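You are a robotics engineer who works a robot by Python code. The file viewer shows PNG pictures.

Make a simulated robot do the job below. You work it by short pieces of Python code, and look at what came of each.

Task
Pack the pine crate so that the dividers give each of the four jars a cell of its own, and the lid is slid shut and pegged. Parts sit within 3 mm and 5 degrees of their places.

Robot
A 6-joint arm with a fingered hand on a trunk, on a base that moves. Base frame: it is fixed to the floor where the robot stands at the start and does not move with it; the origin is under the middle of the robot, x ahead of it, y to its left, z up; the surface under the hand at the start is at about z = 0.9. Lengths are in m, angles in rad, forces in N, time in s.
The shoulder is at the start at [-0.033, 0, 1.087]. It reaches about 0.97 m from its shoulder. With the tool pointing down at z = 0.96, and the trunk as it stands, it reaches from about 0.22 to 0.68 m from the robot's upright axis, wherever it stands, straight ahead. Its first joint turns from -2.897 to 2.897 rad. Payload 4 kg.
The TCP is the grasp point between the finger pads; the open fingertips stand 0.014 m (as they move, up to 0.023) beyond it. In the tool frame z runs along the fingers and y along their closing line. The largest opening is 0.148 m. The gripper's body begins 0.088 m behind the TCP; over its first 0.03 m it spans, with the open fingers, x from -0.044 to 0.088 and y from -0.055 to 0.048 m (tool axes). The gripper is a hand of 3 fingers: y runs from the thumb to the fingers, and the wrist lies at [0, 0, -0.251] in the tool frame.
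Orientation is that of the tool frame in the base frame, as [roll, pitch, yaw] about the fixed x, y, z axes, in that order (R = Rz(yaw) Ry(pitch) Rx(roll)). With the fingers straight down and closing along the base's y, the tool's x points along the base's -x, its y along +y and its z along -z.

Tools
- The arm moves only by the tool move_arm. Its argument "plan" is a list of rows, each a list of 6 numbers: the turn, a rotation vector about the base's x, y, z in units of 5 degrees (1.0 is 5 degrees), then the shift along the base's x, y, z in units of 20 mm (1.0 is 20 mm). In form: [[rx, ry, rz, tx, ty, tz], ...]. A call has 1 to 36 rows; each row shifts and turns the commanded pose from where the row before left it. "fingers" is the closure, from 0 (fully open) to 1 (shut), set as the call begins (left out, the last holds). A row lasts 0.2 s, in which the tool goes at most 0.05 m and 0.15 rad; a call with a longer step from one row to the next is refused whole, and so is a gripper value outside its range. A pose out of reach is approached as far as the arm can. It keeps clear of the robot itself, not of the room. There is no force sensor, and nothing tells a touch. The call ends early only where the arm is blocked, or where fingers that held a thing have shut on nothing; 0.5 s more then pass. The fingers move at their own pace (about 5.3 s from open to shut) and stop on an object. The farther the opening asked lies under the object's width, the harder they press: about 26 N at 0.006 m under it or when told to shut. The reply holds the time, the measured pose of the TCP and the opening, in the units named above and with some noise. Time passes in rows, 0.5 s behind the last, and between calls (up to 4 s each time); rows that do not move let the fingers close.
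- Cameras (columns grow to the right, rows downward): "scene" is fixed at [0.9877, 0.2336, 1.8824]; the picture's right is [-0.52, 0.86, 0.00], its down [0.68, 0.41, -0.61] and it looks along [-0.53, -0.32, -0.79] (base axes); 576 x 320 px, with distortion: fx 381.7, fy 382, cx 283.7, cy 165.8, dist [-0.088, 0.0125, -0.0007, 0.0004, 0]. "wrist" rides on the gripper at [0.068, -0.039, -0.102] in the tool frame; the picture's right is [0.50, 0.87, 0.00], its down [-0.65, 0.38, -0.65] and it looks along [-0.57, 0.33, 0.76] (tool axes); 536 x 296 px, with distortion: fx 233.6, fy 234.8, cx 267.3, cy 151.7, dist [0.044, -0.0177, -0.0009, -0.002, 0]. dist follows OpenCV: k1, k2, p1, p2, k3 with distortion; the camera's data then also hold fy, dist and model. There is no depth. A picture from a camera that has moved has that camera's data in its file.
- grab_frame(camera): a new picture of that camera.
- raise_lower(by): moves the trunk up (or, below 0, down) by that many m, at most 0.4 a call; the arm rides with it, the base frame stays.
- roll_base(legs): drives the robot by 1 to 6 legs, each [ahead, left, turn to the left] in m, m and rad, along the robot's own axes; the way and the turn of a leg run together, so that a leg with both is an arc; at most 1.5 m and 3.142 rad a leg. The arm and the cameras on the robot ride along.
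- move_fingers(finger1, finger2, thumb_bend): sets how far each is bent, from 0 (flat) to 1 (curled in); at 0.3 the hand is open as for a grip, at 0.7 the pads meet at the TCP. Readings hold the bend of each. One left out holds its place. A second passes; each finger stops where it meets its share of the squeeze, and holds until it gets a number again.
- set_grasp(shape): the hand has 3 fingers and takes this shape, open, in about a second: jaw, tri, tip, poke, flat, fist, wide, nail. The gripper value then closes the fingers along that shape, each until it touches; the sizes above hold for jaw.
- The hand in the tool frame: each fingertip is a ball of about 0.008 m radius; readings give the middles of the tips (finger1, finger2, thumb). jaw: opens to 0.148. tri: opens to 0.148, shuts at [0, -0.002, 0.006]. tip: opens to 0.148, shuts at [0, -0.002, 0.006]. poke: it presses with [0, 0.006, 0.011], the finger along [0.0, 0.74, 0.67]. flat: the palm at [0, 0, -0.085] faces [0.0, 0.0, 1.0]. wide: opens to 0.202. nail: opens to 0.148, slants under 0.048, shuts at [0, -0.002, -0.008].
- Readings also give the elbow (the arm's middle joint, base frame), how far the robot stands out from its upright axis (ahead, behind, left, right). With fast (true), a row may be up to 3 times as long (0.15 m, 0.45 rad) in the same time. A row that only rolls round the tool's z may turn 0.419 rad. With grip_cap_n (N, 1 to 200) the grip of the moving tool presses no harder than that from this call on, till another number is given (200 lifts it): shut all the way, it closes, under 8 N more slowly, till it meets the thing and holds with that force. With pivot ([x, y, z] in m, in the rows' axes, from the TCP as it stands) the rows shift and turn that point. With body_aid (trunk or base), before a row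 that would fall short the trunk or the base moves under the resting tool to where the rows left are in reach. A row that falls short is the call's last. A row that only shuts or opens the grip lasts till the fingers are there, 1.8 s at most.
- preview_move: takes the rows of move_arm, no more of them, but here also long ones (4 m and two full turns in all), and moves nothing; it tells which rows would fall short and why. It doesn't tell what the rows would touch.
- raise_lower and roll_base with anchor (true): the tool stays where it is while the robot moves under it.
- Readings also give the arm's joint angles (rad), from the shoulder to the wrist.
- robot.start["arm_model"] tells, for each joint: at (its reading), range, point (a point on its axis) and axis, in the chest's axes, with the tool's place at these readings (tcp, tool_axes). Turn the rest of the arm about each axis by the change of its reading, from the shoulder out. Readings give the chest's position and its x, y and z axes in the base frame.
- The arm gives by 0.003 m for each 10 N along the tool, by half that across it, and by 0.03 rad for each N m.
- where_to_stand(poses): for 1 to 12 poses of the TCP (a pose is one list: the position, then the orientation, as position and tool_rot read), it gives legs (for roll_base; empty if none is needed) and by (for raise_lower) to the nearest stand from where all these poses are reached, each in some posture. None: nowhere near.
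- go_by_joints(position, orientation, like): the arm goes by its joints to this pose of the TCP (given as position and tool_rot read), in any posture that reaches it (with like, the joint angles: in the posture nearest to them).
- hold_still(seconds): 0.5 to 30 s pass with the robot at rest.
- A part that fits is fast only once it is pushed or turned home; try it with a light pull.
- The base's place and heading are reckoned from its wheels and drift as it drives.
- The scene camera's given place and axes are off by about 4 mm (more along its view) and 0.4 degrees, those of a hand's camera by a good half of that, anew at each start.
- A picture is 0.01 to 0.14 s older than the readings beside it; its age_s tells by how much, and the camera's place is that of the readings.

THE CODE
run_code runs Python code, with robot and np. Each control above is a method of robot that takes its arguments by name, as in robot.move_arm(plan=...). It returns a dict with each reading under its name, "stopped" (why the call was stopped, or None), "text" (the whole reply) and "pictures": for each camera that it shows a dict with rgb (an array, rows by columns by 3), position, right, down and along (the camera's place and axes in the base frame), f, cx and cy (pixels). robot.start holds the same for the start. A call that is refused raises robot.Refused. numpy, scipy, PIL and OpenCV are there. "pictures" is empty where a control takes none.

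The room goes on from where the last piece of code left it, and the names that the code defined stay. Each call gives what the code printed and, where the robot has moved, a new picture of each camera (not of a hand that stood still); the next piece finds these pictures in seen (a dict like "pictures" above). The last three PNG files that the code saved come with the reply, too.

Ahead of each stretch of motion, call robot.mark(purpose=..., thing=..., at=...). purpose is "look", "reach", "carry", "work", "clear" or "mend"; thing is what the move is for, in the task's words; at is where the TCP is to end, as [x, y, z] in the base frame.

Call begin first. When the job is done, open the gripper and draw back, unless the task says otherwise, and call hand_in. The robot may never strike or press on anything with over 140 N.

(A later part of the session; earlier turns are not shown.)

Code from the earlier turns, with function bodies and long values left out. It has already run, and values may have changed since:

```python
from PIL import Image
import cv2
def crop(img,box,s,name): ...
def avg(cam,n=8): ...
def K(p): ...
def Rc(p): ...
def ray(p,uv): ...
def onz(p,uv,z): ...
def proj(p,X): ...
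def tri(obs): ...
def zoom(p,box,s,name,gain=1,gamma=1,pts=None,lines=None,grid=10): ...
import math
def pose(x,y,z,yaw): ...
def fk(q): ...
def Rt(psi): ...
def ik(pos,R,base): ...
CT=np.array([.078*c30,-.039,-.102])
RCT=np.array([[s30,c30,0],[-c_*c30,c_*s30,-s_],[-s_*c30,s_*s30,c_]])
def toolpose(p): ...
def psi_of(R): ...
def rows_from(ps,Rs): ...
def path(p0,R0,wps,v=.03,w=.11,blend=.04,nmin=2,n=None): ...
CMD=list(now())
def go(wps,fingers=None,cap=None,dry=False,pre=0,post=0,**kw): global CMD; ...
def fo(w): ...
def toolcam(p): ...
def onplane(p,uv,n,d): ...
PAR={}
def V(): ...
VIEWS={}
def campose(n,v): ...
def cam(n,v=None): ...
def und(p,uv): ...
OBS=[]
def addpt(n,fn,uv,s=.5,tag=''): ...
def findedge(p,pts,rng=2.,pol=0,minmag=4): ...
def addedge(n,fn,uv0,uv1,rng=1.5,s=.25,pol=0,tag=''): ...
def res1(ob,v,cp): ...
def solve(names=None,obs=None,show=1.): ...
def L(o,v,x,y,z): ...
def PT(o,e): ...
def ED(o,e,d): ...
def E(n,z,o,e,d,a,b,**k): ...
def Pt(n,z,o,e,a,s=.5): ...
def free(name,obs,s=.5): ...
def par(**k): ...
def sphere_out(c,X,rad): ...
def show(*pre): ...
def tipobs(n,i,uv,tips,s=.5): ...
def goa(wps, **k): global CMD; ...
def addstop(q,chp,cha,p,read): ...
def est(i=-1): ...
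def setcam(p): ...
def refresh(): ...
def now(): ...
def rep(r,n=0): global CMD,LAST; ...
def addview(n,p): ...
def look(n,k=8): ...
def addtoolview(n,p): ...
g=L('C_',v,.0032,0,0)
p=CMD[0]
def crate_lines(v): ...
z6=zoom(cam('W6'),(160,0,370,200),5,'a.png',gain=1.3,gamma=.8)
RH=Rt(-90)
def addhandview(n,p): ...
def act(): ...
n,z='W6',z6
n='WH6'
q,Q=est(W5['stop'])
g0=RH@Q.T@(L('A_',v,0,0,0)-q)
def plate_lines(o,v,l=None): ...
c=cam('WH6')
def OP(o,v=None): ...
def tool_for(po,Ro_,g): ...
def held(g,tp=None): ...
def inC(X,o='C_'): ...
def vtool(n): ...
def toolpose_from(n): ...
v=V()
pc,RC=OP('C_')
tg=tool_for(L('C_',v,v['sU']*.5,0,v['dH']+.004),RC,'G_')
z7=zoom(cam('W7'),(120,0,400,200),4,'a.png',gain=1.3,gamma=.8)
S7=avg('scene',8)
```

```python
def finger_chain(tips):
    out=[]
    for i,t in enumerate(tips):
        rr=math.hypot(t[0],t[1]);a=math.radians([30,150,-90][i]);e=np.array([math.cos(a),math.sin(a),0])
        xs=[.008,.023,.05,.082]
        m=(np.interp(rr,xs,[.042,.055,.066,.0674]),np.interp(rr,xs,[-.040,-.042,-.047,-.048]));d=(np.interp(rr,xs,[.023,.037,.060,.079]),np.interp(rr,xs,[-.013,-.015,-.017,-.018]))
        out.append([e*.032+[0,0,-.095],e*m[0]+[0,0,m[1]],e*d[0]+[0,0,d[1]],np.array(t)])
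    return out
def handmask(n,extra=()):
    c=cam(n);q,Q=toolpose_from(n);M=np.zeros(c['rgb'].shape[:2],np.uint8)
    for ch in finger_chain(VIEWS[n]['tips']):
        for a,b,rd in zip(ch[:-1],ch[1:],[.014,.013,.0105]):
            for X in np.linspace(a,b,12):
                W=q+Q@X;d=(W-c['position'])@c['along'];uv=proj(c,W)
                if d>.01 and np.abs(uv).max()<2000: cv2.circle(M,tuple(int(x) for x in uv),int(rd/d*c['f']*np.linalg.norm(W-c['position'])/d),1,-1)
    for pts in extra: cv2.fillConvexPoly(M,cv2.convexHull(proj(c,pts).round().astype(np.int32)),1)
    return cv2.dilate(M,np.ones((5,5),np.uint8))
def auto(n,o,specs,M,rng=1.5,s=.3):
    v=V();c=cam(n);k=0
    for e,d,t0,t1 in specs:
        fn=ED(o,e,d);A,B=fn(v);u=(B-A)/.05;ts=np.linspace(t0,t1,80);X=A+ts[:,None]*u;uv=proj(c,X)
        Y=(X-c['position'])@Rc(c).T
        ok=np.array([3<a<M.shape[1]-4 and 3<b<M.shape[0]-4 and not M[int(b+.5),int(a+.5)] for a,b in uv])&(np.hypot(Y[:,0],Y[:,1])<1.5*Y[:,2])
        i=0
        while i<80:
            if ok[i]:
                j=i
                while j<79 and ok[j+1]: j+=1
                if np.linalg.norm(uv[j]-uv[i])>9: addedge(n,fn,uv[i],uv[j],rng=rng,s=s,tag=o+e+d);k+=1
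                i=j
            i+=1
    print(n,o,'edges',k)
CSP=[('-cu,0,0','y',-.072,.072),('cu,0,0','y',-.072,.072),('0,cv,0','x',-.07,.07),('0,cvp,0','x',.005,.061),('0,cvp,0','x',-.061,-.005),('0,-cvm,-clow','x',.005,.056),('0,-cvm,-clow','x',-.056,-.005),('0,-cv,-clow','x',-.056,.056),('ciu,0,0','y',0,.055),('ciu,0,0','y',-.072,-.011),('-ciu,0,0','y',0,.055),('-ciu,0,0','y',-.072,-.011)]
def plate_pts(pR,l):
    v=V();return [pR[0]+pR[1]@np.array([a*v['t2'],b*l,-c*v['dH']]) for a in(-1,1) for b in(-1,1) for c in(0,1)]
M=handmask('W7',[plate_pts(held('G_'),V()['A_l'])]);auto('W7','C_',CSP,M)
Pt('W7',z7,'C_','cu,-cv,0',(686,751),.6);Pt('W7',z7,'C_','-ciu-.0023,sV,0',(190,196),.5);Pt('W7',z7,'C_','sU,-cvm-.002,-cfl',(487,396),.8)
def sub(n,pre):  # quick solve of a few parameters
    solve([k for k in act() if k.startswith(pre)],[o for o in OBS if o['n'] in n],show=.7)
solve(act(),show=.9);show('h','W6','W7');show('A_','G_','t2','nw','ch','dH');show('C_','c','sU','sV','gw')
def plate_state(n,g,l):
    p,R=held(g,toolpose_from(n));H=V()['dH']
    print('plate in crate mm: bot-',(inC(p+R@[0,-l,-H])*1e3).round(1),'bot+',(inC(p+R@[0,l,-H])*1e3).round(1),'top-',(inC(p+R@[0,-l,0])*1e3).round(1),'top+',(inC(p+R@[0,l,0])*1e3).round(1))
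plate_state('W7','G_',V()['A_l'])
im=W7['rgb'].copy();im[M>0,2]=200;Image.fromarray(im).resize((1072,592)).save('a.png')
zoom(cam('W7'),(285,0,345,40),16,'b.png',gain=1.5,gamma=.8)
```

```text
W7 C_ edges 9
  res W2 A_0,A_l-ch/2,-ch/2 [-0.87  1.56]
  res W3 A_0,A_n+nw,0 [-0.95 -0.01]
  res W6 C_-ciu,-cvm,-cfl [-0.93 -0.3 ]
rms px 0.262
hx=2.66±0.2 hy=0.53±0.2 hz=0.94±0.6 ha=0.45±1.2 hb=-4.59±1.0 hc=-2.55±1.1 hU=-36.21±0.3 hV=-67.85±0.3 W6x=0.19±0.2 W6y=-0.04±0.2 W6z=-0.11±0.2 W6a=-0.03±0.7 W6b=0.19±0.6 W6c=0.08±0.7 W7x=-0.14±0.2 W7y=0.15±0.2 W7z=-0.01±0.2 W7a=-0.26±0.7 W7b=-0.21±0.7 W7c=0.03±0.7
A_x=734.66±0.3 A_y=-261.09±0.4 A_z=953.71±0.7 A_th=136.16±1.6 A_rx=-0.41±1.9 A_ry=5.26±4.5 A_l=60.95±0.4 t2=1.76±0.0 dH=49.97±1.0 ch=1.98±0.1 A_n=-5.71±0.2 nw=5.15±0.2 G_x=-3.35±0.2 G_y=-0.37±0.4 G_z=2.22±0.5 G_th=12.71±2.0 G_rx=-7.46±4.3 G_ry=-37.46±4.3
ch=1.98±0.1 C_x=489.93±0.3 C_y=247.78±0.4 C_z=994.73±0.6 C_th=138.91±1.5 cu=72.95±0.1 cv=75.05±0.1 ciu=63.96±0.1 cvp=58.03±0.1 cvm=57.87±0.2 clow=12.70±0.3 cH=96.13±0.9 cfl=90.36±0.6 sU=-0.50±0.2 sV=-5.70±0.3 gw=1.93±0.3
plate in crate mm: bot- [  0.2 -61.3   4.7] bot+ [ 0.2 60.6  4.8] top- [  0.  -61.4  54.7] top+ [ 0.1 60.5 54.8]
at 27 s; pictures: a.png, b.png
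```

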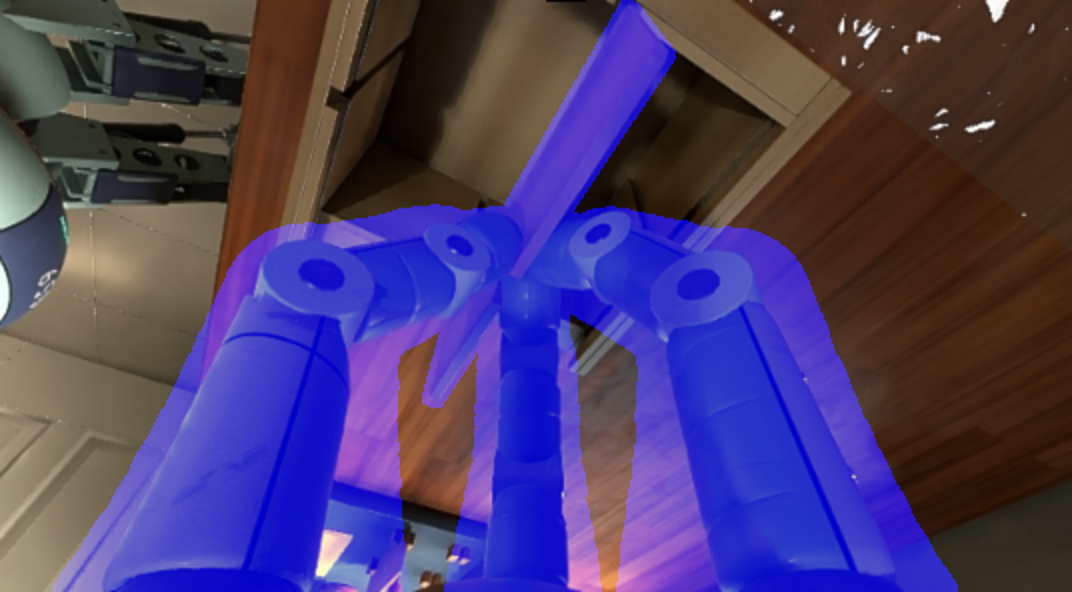

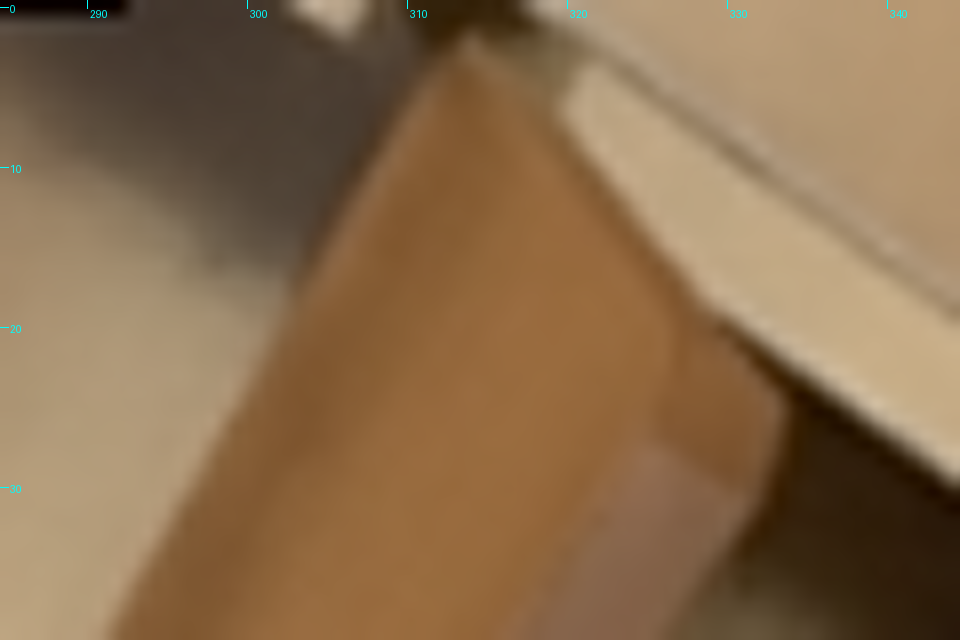

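```python
pc,RC=OP('C_')
r=go([(CMD[0]+RC@[-.0004,.0004,-.002],None),(CMD[0]+RC@[-.0004,.0004,-.03],None)],v=.005,blend=.001)
look('W8')
zoom(cam('W8'),(90,0,450,240),3,'a.png',gain=1.3,gamma=.8,lines=crate_lines(V()))
addhandview('WH8',W8)
zoom(cam('WH8'),(190,0,400,200),5,'b.png',gain=1.3,gamma=.8,lines=plate_lines('G_',V()))
```

```text
rows 9 t 28.9 stopped None | pos [0.4926 0.2489 1.0167] err mm [0.2 0.2 0. ] mrad [-0.2 -2.7  1.4] psi -82.71 tilt [-2.04  0.09] | raw-fk [-0.1  1.7 -0.8  3.5 -0.2 -3. ] w 0.004 bend [0.71, 0.71, 0.68] tips [[0.0058, 0.0032, 0.0051], [-0.0056, 0.0038, 0.005], [-0.0001, -0.0093, 0.0048]] q [-0.946, 0.531, 0.0, 1.342, -0.11, 1.196, 0.857] chest [0.1096, -0.2103, 1.0921]
at 29 s; pictures: scene, wrist, a.png, b.png
```

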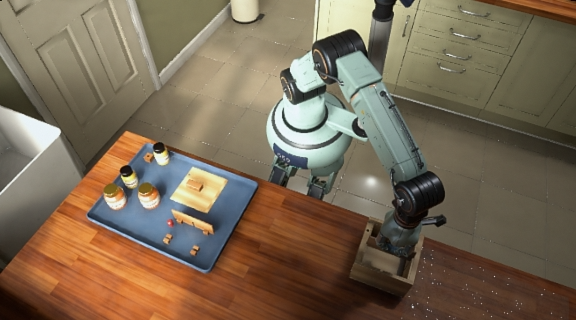

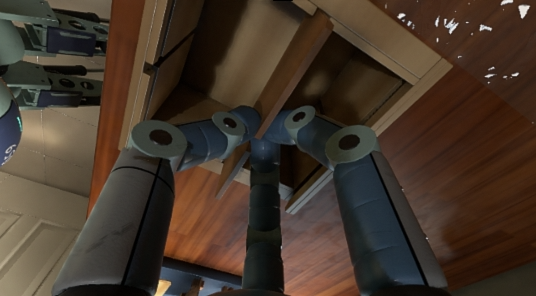

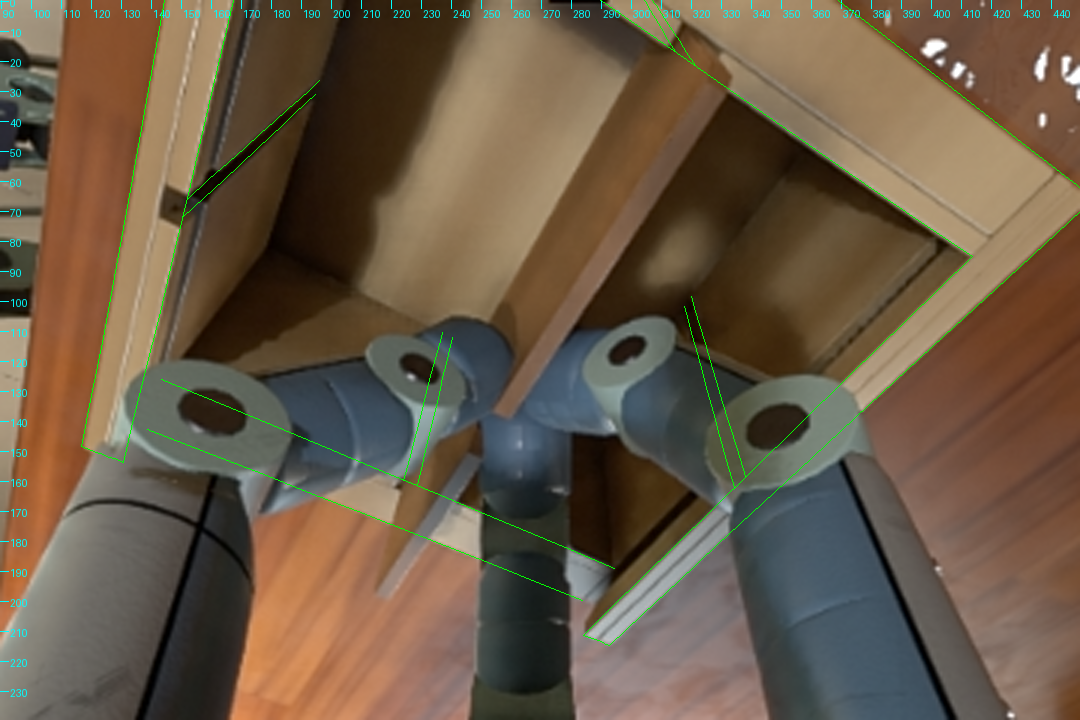

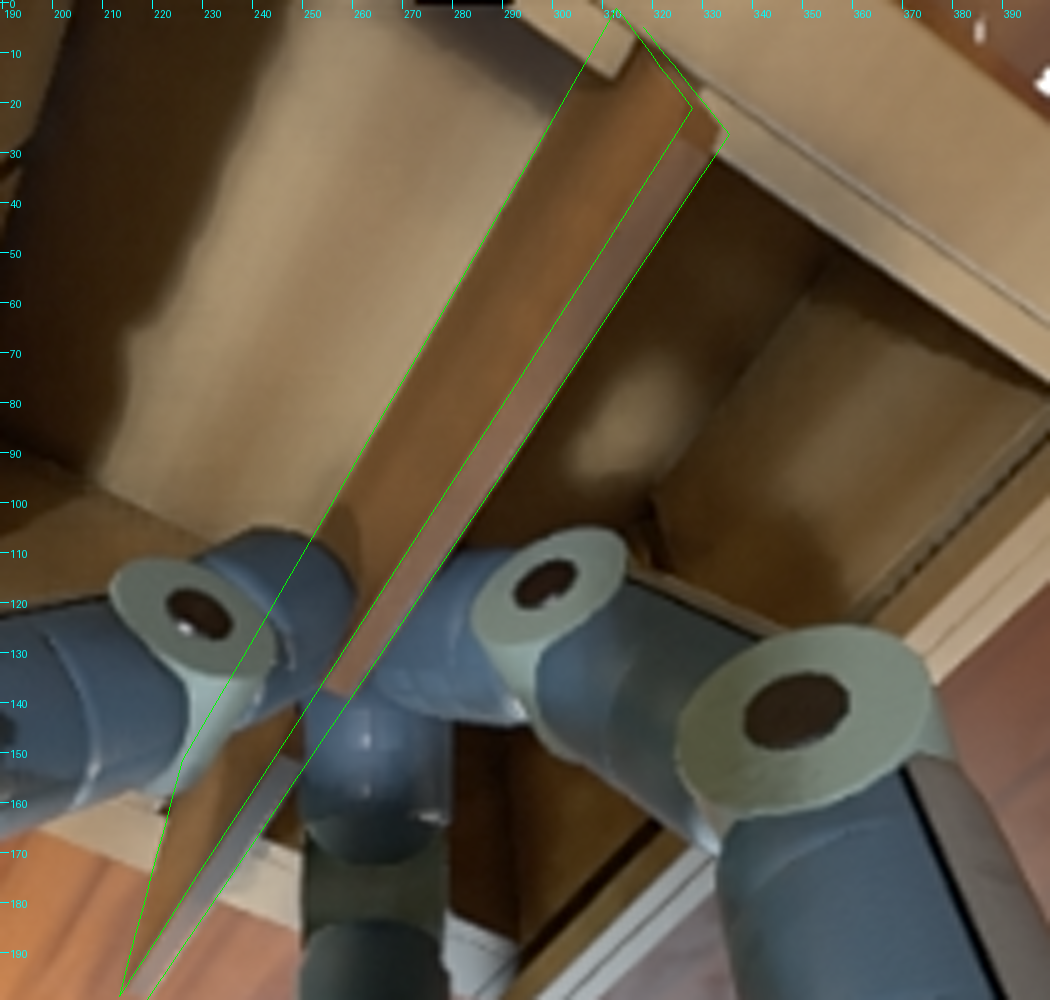

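```python
r=go([(CMD[0]+[0,0,-.0665],None)],v=.009)
look('W9')
zoom(cam('W9'),(0,0,536,296),2,'a.png',gain=1.3,gamma=.8,lines=crate_lines(V()))
addhandview('WH9',W9)
z9=zoom(cam('WH9'),(190,0,400,200),5,'b.png',gain=1.6,gamma=.8,lines=plate_lines('G_',V()))
plate_state('W9','G_',V()['A_l'])
```

```text
rows 10 t 31.1 stopped None | pos [0.4936 0.2486 0.9528] err mm [ 1.3 -0.1  2.7] mrad [ 3.2 -5.2  0.2] psi -82.78 tilt [-1.89  0.29] | raw-fk [-0.1 -0.2 -0.9  0.4  2.3  0.1] w 0.0043 bend [0.71, 0.71, 0.68] tips [[0.0058, 0.0032, 0.0051], [-0.0056, 0.0038, 0.005], [-0.0001, -0.0093, 0.0048]] q [-0.93, 0.595, 0.0, 1.422, -0.117, 1.047, 0.86] chest [0.1094, -0.2105, 1.0921]
plate in crate mm: bot- [  0.8 -60.9 -89.7] bot+ [  0.8  61.  -89.5] top- [  0.5 -61.  -39.7] top+ [  0.5  60.9 -39.5]
at 31 s; pictures: scene, wrist, a.png, b.png
```

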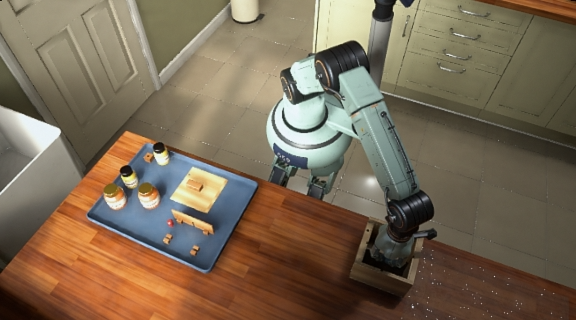

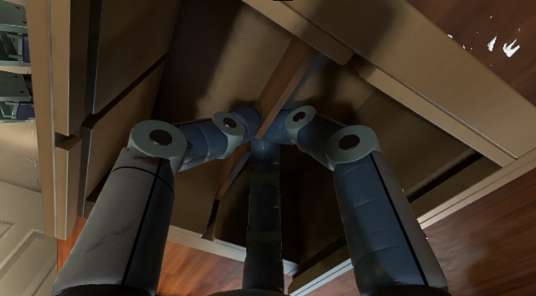

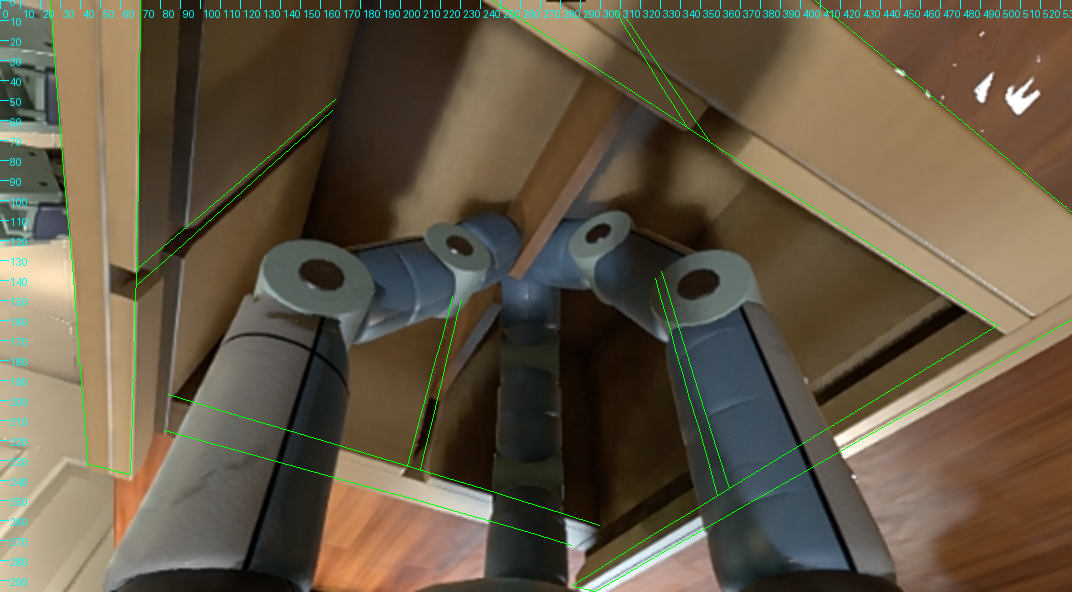

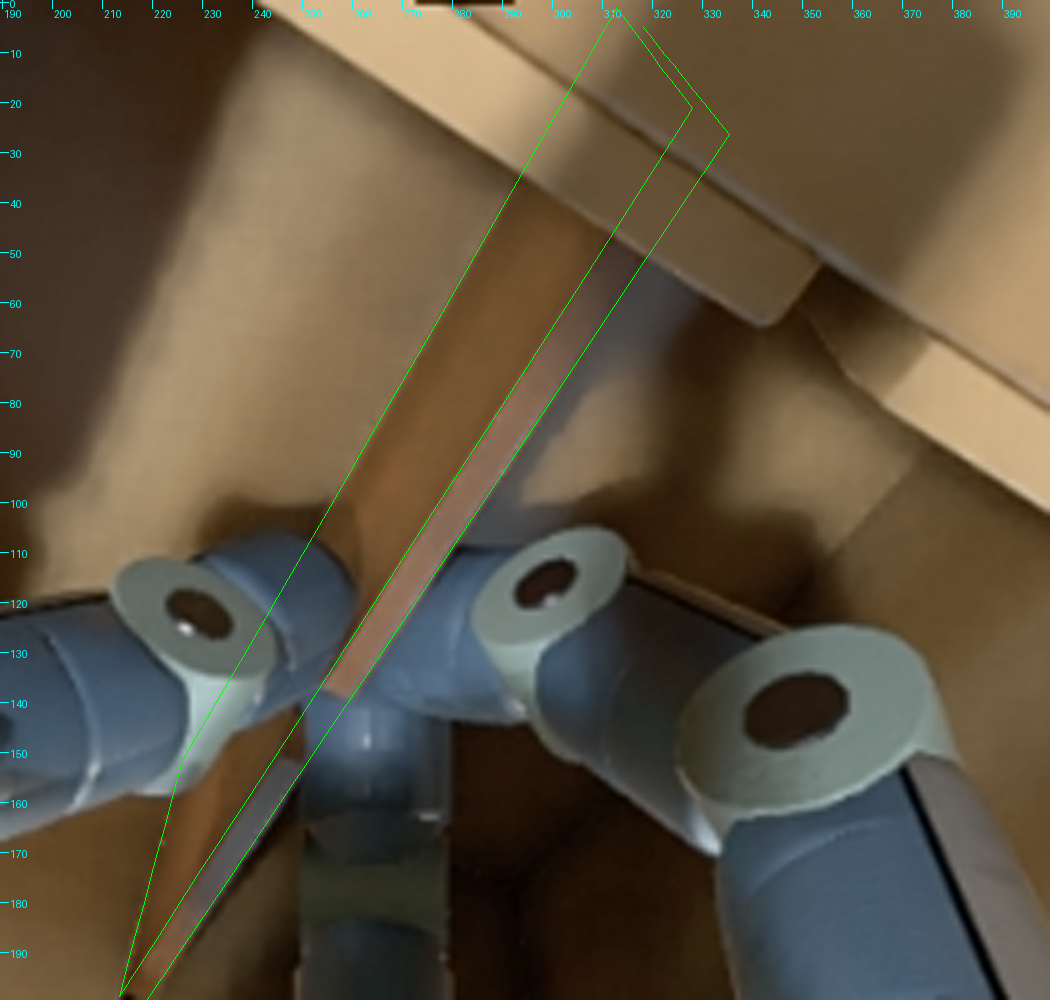

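```python
v=V();p=CMD[0];R0=CMD[1]
robot.mark(purpose="clear",thing="divider with the notch on top",at=[p[0],p[1],1.03])
r=go([(p+[0,0,.075],None)],fingers=fo(.015),pre=3,v=.02)
look('W10')
z10=zoom(cam('W10'),(120,0,400,200),4,'a.png',gain=1.6,gamma=.8)
g=L('B_',v,.0032,0,-.0007)
robot.mark(purpose="reach",thing="divider with the notch below",at=g.tolist())
RB=Rt(math.degrees(v['B_th'])-90)
r=goa([(p+[.02,-.04,.11],None),(g+[0,0.0,.11],RB),(g+[0,0,.03],RB)],fingers=fo(.026),v=.04,blend=.07)
look('W11')
z11=zoom(cam('W11'),(180,0,400,200),5,'b.png',lines=plate_lines('B_',V()))
z11l=zoom(cam('W11'),(0,0,220,200),5,'c.png')
```

```text
rows 9 t 34.0 stopped None | pos [0.4933 0.2499 1.0256] err mm [1.  1.2 0.4] mrad [ 4.2 -4.   0.3] psi -82.77 tilt [-1.96  0.35] | raw-fk [ 0.3  0.3 -0.9 -1.9  2.2 -0.3] w 0.0152 bend [0.66, 0.66, 0.66] tips [[0.0126, 0.0084, 0.0057], [-0.0128, 0.0072, 0.0065], [-0.0007, -0.0153, 0.0057]] q [-0.948, 0.525, 0.0, 1.326, -0.108, 1.213, 0.857] chest [0.1095, -0.2104, 1.0921]
rows 18 t 38.0 stopped None | pos [ 0.6687 -0.2714  0.9813] err mm [-0.1 -1.4 -1.6] mrad [-4.1  6.4 -3.1] psi -82.18 tilt [-0.37 -0.24] | raw-fk [-0.1 -0.4 -0.1  0.8  0.8 -1. ] w 0.0263 bend [0.63, 0.63, 0.63] tips [[0.0176, 0.0107, 0.0061], [-0.0175, 0.0098, 0.0053], [0.0, -0.0211, 0.0061]] q [0.122, 0.377, 0.0, 1.611, 0.017, 0.998, -0.264] chest [0.1096, -0.2103, 1.0921]
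at 38 s; pictures: scene, wrist, a.png, b.png, c.png
```

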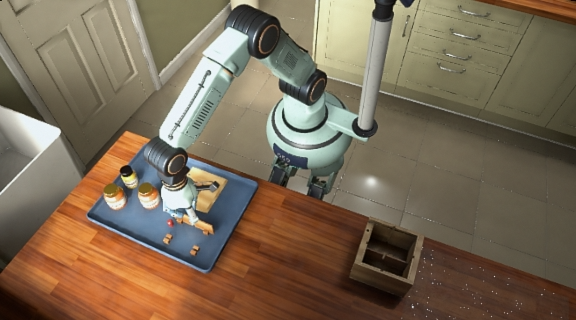

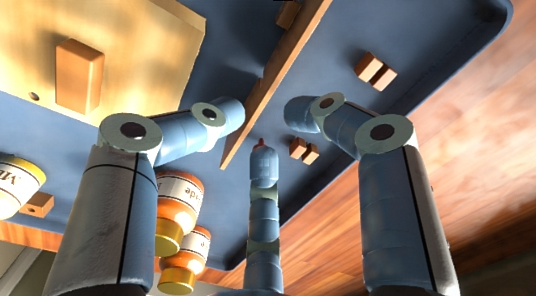

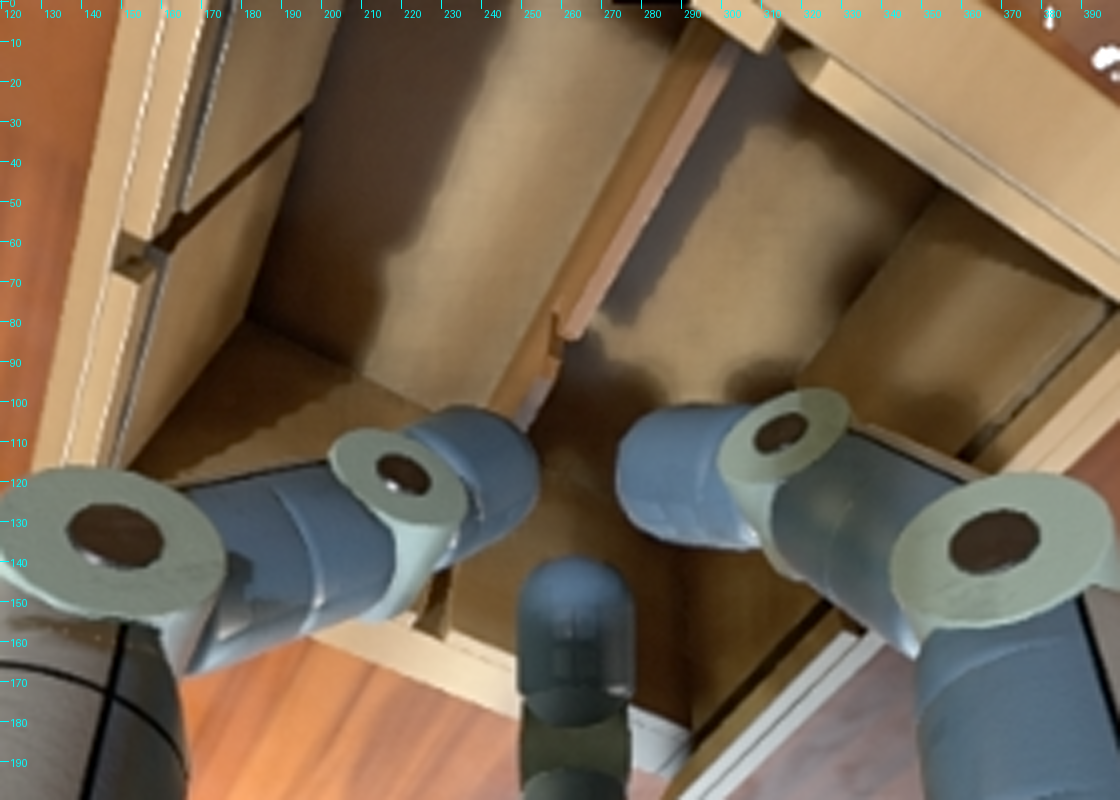

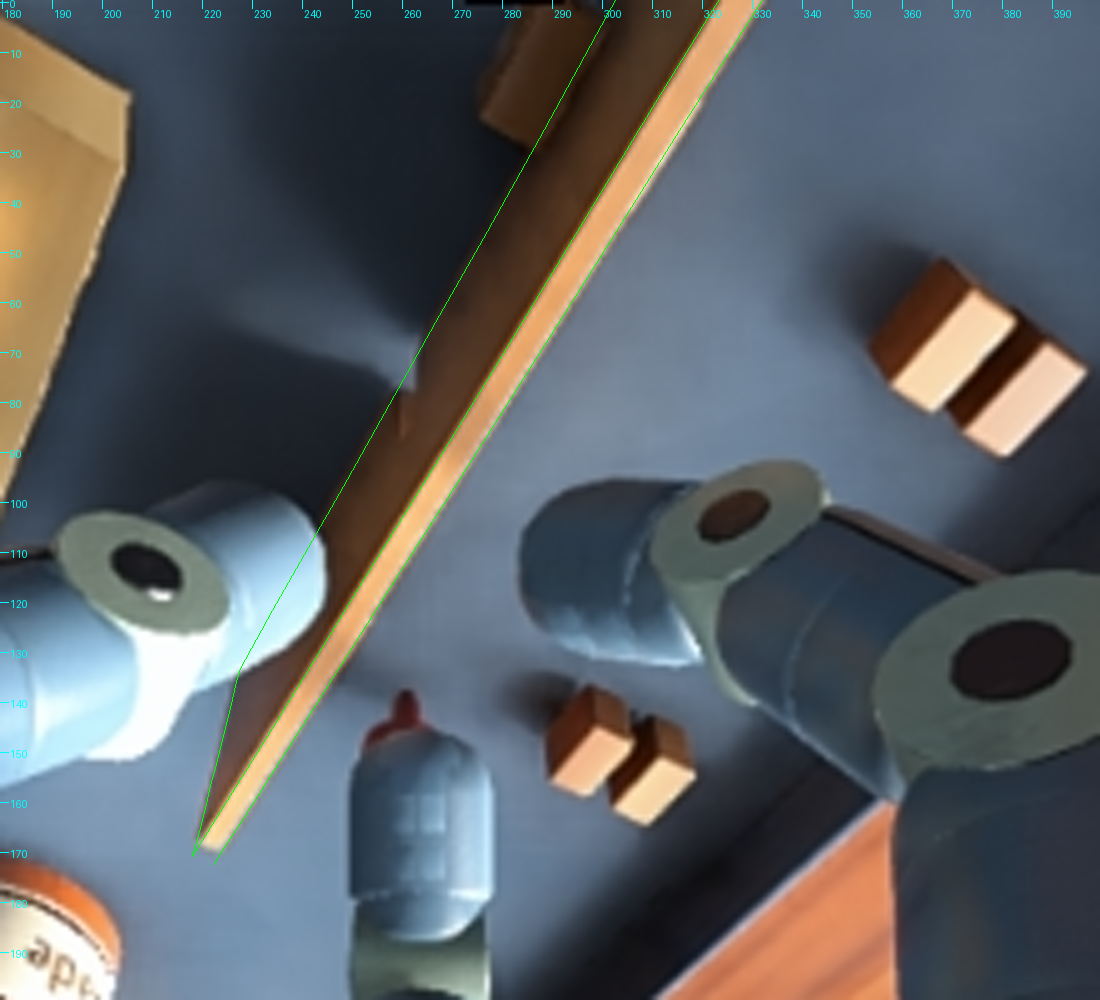

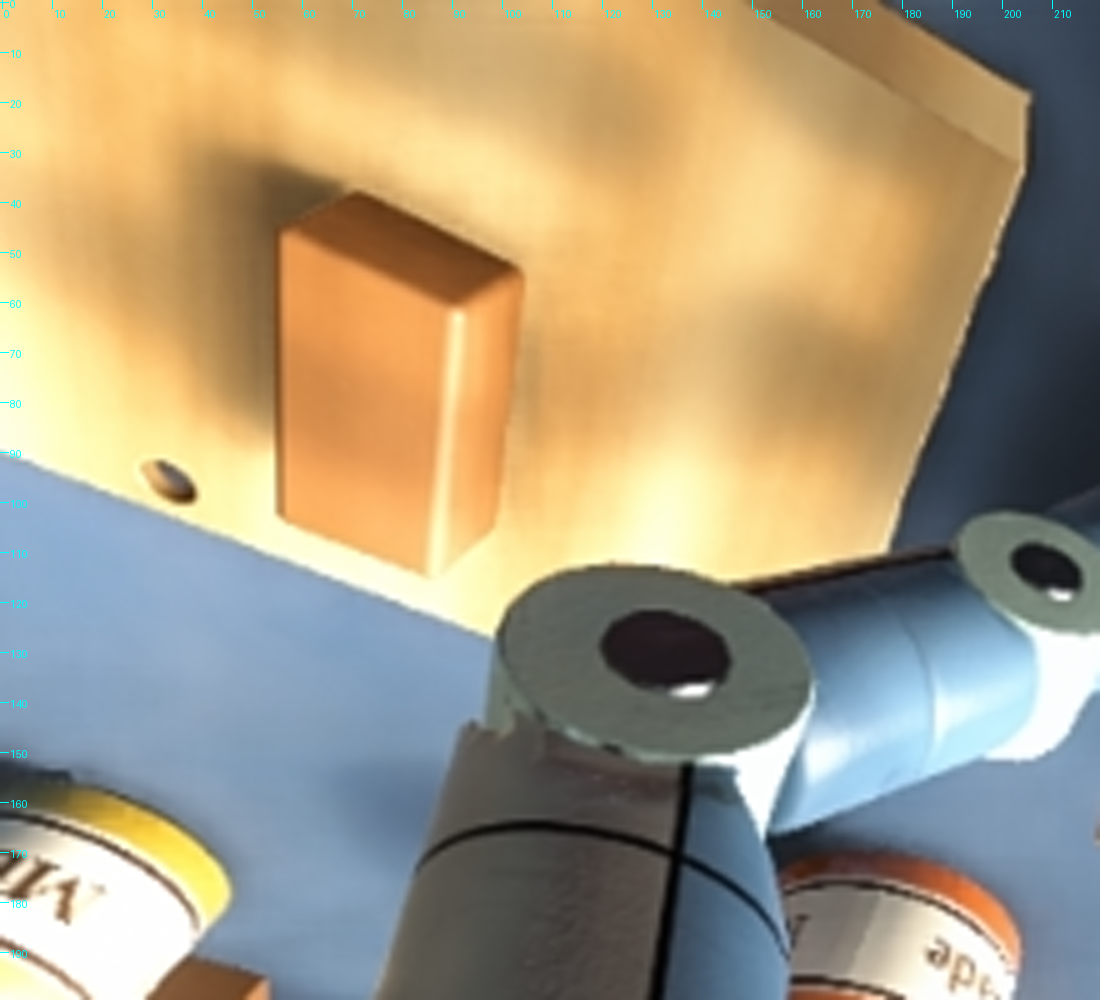

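```python
print(g)
e=now()[0]-CMD[0]
r=go([(g-e*.5,RB)],v=.015)
q,Q=now();d=g-q;print(d)
r=go([(CMD[0]+d,None)],fingers=1,cap=15,n=1,post=4)
look('W12')
z12=zoom(cam('W12'),(180,0,400,220),5,'a.png',lines=plate_lines('B_',V()))
```

```text
[ 0.6688 -0.2701  0.9528]
rows 3 t 39.0 stopped None | pos [ 0.669  -0.2705  0.9523] err mm [ 0.1 -1.2 -1.4] mrad [-4.9  5.5 -4.5] psi -82.26 tilt [-0.31 -0.28] | raw-fk [ 0.5  0.8 -0.7  2.1  0.5 -0.2] w 0.0263 bend [0.63, 0.63, 0.63] tips [[0.0176, 0.0107, 0.0061], [-0.0175, 0.0098, 0.0053], [0.0, -0.0211, 0.0061]] q [0.119, 0.414, 0.0, 1.641, 0.016, 0.93, -0.26] chest [0.1095, -0.2103, 1.0921]
[-0.0002  0.0005  0.0006]
rows 5 t 41.3 stopped None | pos [ 0.6693 -0.2705  0.9529] err mm [ 0.6 -1.6 -1.3] mrad [-5.   5.4 -4.5] psi -82.26 tilt [-0.31 -0.28] | raw-fk [-0.5  0.7 -0.3  1.   0.2 -0.3] w 0.0032 bend [0.71, 0.71, 0.68] tips [[0.0056, 0.0042, 0.0055], [-0.005, 0.0046, 0.0046], [0.0, -0.0102, 0.0049]] q [0.119, 0.414, 0.0, 1.639, 0.016, 0.932, -0.26] chest [0.1096, -0.2103, 1.0921]
at 41 s; pictures: scene, wrist, a.png
```

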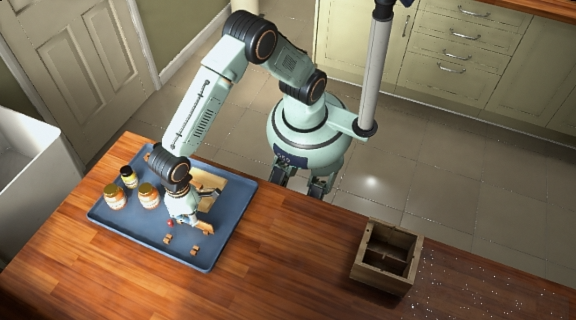

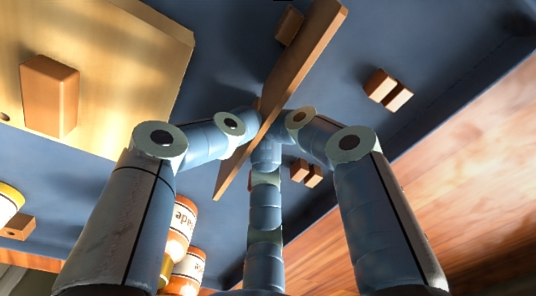

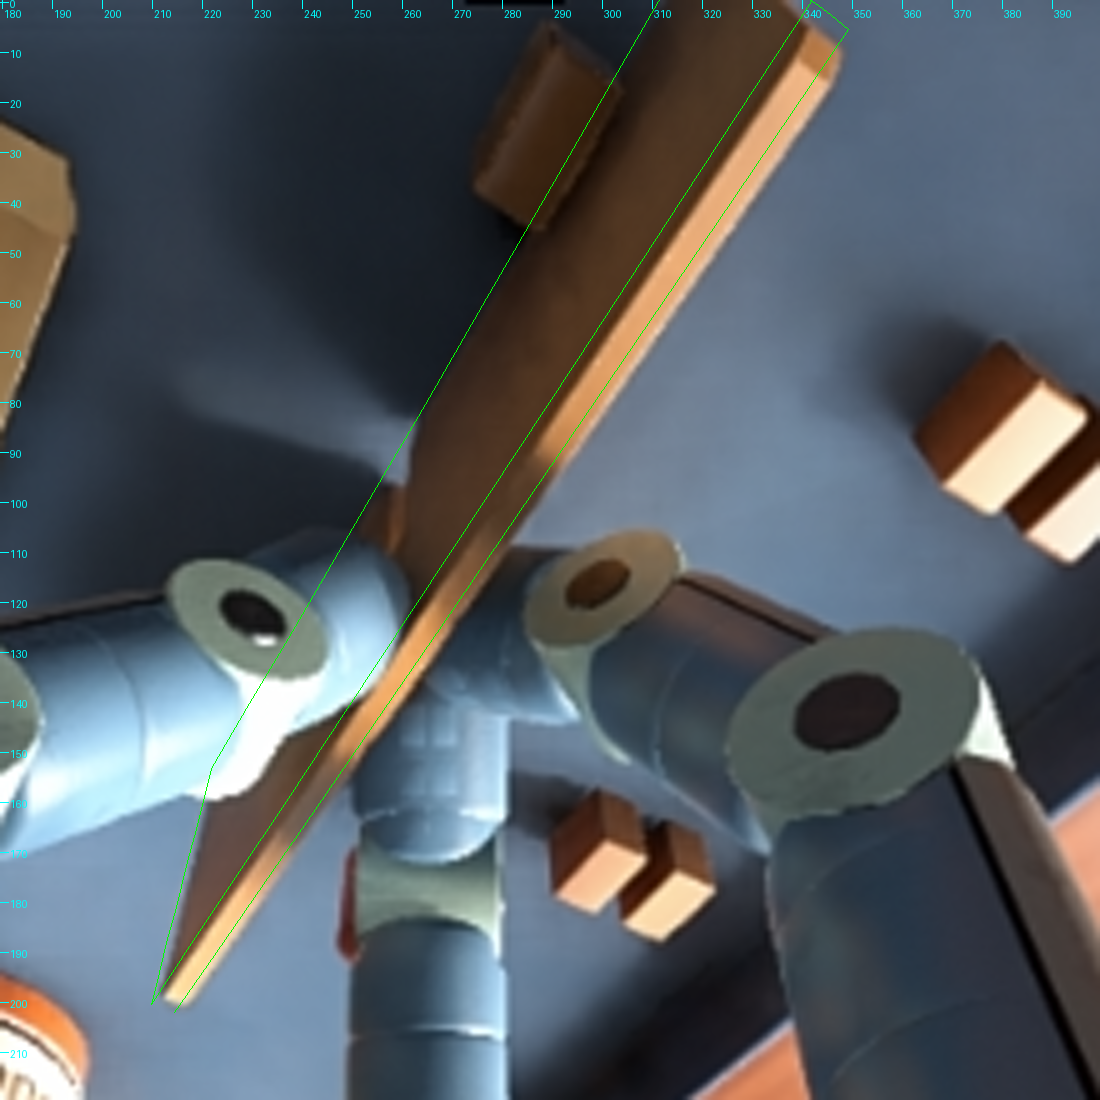

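```python
v=V();g=L('C_',v,0,v['sV']+.0032,0)
robot.mark(purpose="carry",thing="divider with the notch below",at=[g[0],g[1],.967])
p=CMD[0];R8=Rt(math.degrees(v['C_th']))
r=go([(p+[0,0,.05],None)],v=.015)
look('W13')
r=go([(p+[0,0,.13],None),((g[0]+.03,g[1]-.08,1.105),R8),((g[0],g[1],1.085),R8)],v=.035,blend=.06)
look('W14')
z14=zoom(cam('W14'),(150,0,400,210),5,'a.png',gain=1.3,gamma=.8)
zoom(cam('W14'),(150,0,400,210),4,'b.png',gain=1.3,gamma=.8,lines=crate_lines(V()))
z13=zoom(cam('W13'),(0,0,330,296),3,'c.png')
```

```text
rows 6 t 42.8 stopped None | pos [ 0.6678 -0.2705  1.0048] err mm [-0.9 -1.6  0.5] mrad [-4.5  5.3 -5.7] psi -82.33 tilt [-0.3  -0.26] | raw-fk [-0.1  1.6 -0.6  0.7 -0.3  1.7] w 0.0032 bend [0.71, 0.71, 0.68] tips [[0.0056, 0.0042, 0.0055], [-0.005, 0.0046, 0.0046], [0.0, -0.0102, 0.0049]] q [0.122, 0.347, 0.0, 1.587, 0.016, 1.051, -0.26] chest [0.1095, -0.2103, 1.0921]
rows 21 t 47.4 stopped None | pos [0.4906 0.2437 1.0843] err mm [ 0.3 -1.6 -0.7] mrad [-8.5 -3.4 -1.3] psi 7.89 tilt [ 0.19 -0.48] | raw-fk [-1.1  0.3 -0.6  1.8  2.4 -0.6] w 0.0032 bend [0.71, 0.71, 0.68] tips [[0.0056, 0.0042, 0.0055], [-0.005, 0.0046, 0.0046], [0.0, -0.0102, 0.0049]] q [-0.977, 0.464, 0.0, 1.262, -0.147, 1.332, -0.7] chest [0.1097, -0.2102, 1.0921]
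at 47 s; pictures: scene, wrist, a.png, b.png, c.png
```

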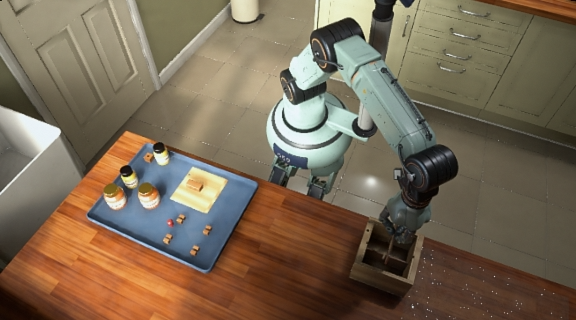

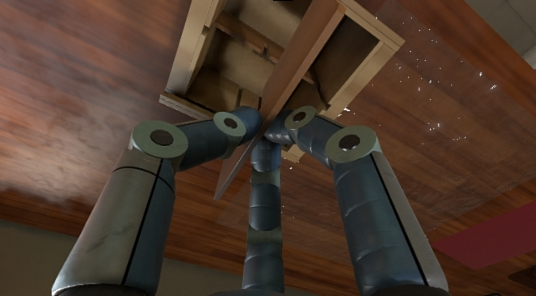

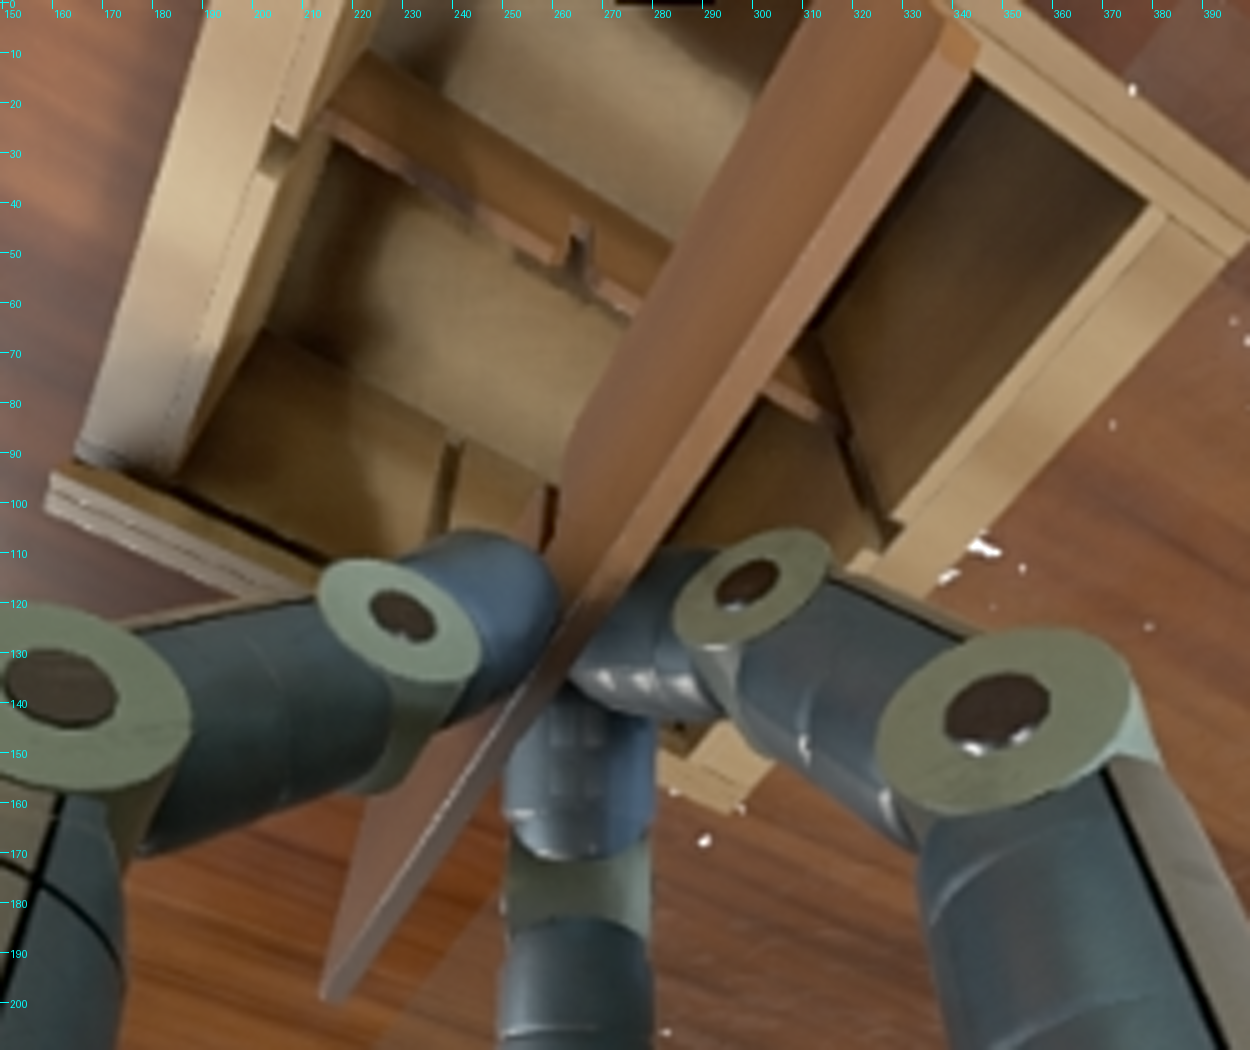

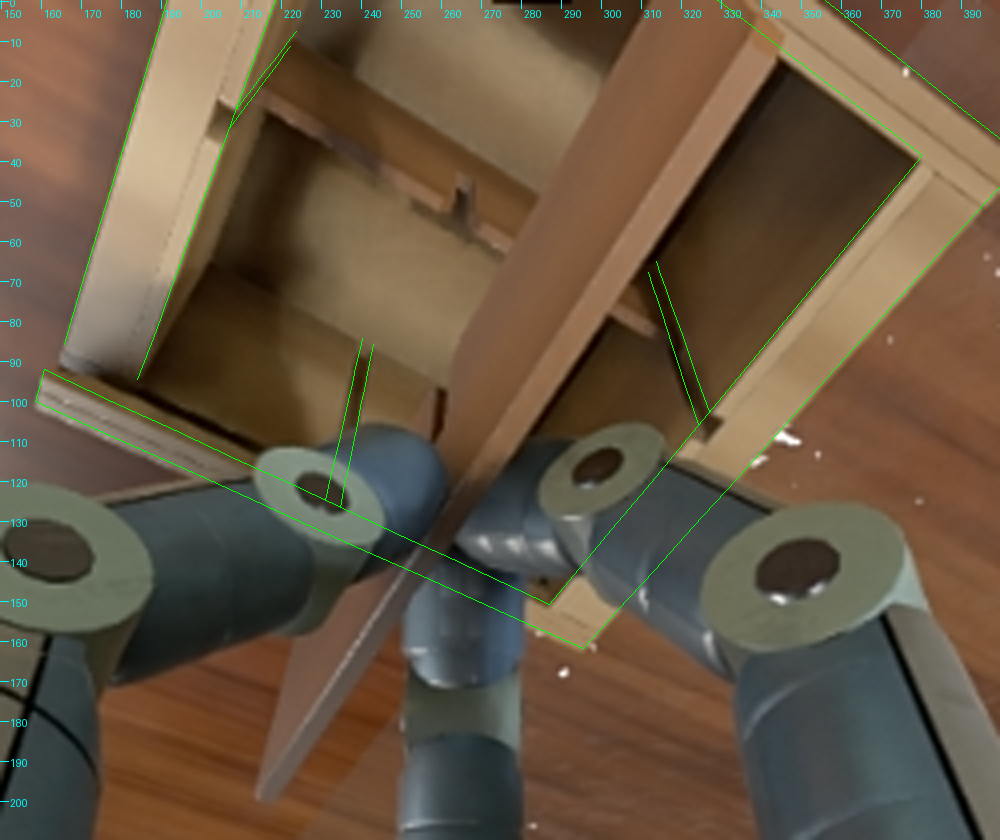

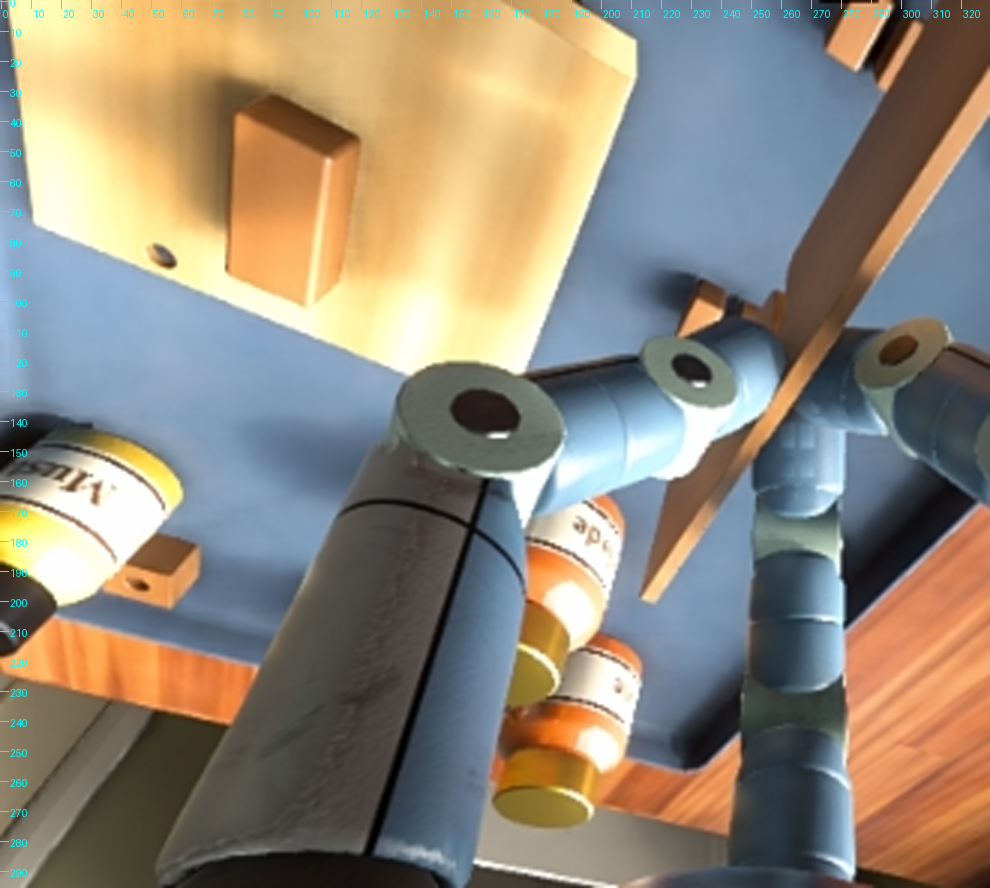

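```python
import time;t0=time.time()
v=V()
for n in ['W8','W9']:
    auto(n,'C_',CSP,handmask(n,[plate_pts(held('G_',toolpose_from(n)),v['A_l'])]),rng=2 if n=='W8' else 3,s=.3 if n=='W8' else .5)
auto('W10','C_',CSP,handmask('W10'),rng=2)
auto('W11','B_',[('-t2,0,0','y',-.064,.064),('t2,0,0','y',-.064,.064),('-t2,0,-dH','y',.008,.035),('-t2,-B_l,0','z',-.04,-.004)],handmask('W11')*0,rng=1.5)
Pt('W11',z11,'B_','0,-B_l+ch,0',(208,851))
q,Q=est(W12['stop']);g0=RH@Q.T@(L('B_',v,0,0,0)-q);print(g0)
par(J_x=(g0[0],.001),J_y=(g0[1],.0007),J_z=(g0[2],.0008),J_th=(0,.03),J_rx=(0,.015),J_ry=(0,.05))
addhandview('WH14',W14);n,z='WH14',z14
E(n,z,'J_','-t2,0,0','y',(925,75),(620,540),s=.4);E(n,z,'J_','t2,0,0','y',(965,90),(670,530),s=.25)
E(n,z,'J_','-t2,0,-dH','y',(795,18),(600,370));E(n,z,'J_','-t2,-B_l,0','z',(364,812),(323,975),s=.5)
Pt(n,z,'J_','0,B_l-ch,0',(955,65));Pt(n,z,'J_','0,B_l,-ch',(966,36),.7);Pt(n,z,'J_','0,-B_l+ch,0',(331,999),.7)
addhandview('WH13',W13);n,z='WH13',z13
E(n,z,'J_','t2,0,0','y',(745,472),(660,595));E(n,z,'J_','-t2,0,0','y',(750,425),(645,590),s=.4);E(n,z,'J_','-t2,-B_l,0','z',(667,490),(642,585));E(n,z,'J_','t2,0,0','y',(980,125),(845,320))
Pt(n,z,'J_','0,-B_l+ch,0',(648,601),.7)
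sub(['WH13','WH14'],('J_',))
auto('W14','C_',CSP,handmask('W14',[plate_pts(held('J_'),v['B_l'])]),rng=2)
Pt('W14',z14,'C_','cu,-cv,0',(43,510),.6);Pt('W14',z14,'C_','cu,cv,0',(729,815),.6);Pt('W14',z14,'C_','sU,-cvm-.0023,-clow',(277,151),.5);Pt('W14',z14,'C_','sU,cvp+.0023,0',(882,535),.5)
E('W14',z14,'C_','ciu,sV-gw,0','z',(446,455),(431,535),s=.4);E('W14',z14,'C_','ciu,sV+gw,0','z',(461,455),(449,525),s=.4);E('W14',z14,'C_','cu,0,0','y',(60,519),(225,595))
solve(act(),show=.9);show('h','W9','W14');show('B_','J_','t2','nw','ch','dH');show('C_','c','sU','sV','gw');print(time.time()-t0)
plate_state('W14','J_',V()['B_l'])
c=cam('W14');v=V();pc,RC=OP('C_')
print('A top pts',inC(onplane(c,[z14(340,130),z14(550,258),z14(600,287),z14(820,412)],RC[:,0],RC[:,0]@pc))*1e3)
```

```text
W8 C_ edges 10
no edge W9 C_ciu,0,0y
no edge W9 C_ciu,0,0y
W9 C_ edges 12
no edge W10 C_cu,0,0y
no edge W10 C_ciu,0,0y
W10 C_ edges 12
W11 B_ edges 4
[-0.0037  0.0003  0.0006]
  res WH14 J_0,B_l,-ch [-0.03 -0.94]
  res WH13 J_t2,0,0y [ 0.85 -0.08]
rms px 0.347
W14 C_ edges 9
  res W2 A_0,A_l-ch/2,-ch/2 [-0.79  1.43]
  res W3 A_0,A_n+nw,0 [-0.95  0.  ]
  res WT tip [-0.98  0.15]
  res W6 C_-ciu,-cvm,-cfl [-1.07 -0.33]
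  res W9 C_cu,0,0y [-1.37 -1.26]
  res W14 C_sU,cvp+.0023,0 [ 1.04 -0.  ]
rms px 0.29
hx=2.74±0.2 hy=0.52±0.2 hz=0.33±0.4 ha=-0.11±1.0 hb=-4.31±0.9 hc=-1.42±0.9 hU=-36.28±0.3 hV=-67.87±0.3 W9x=0.28±0.2 W9y=-0.15±0.2 W9z=-0.19±0.2 W9a=0.28±0.7 W9b=0.14±0.6 W9c=0.62±0.7 W14x=0.21±0.2 W14y=-0.43±0.2 W14z=0.10±0.2 W14a=0.41±0.7 W14b=0.38±0.6 W14c=0.11±0.6
t2=1.77±0.0 dH=50.12±0.9 ch=1.94±0.1 B_x=665.52±0.2 B_y=-270.09±0.5 B_z=953.86±0.6 B_th=137.13±1.8 B_rx=0.41±1.9 B_ry=2.29±4.7 B_l=67.40±0.3 B_n=0.11±1.2 nw=5.17±0.2 J_x=-2.63±0.3 J_y=-0.11±0.4 J_z=0.39±0.6 J_th=13.80±2.8 J_rx=10.80±8.9 J_ry=-17.97±4.2
ch=1.94±0.1 C_x=490.10±0.2 C_y=248.18±0.2 C_z=995.33±0.4 C_th=139.02±1.0 cu=72.98±0.1 cv=75.02±0.1 ciu=64.09±0.1 cvp=57.92±0.1 cvm=58.04±0.1 clow=12.27±0.2 cH=96.15±0.9 cfl=90.27±0.6 sU=-0.38±0.2 sV=-5.96±0.2 gw=2.17±0.2
9.918802738189697
plate in crate mm: bot- [66.5 -5.8 38.2] bot+ [-68.3  -7.5  39.5] top- [66.9 -6.2 88.3] top+ [-67.8  -7.9  89.6]
A top pts [[ -0.     -54.1221 -40.1919]
 [ -0.     -11.8128 -39.8927]
 [ -0.      -0.8635 -40.5159]
 [ -0.      52.6699 -44.5103]]
at 47 s; pictures: none, as the robot has not moved
```

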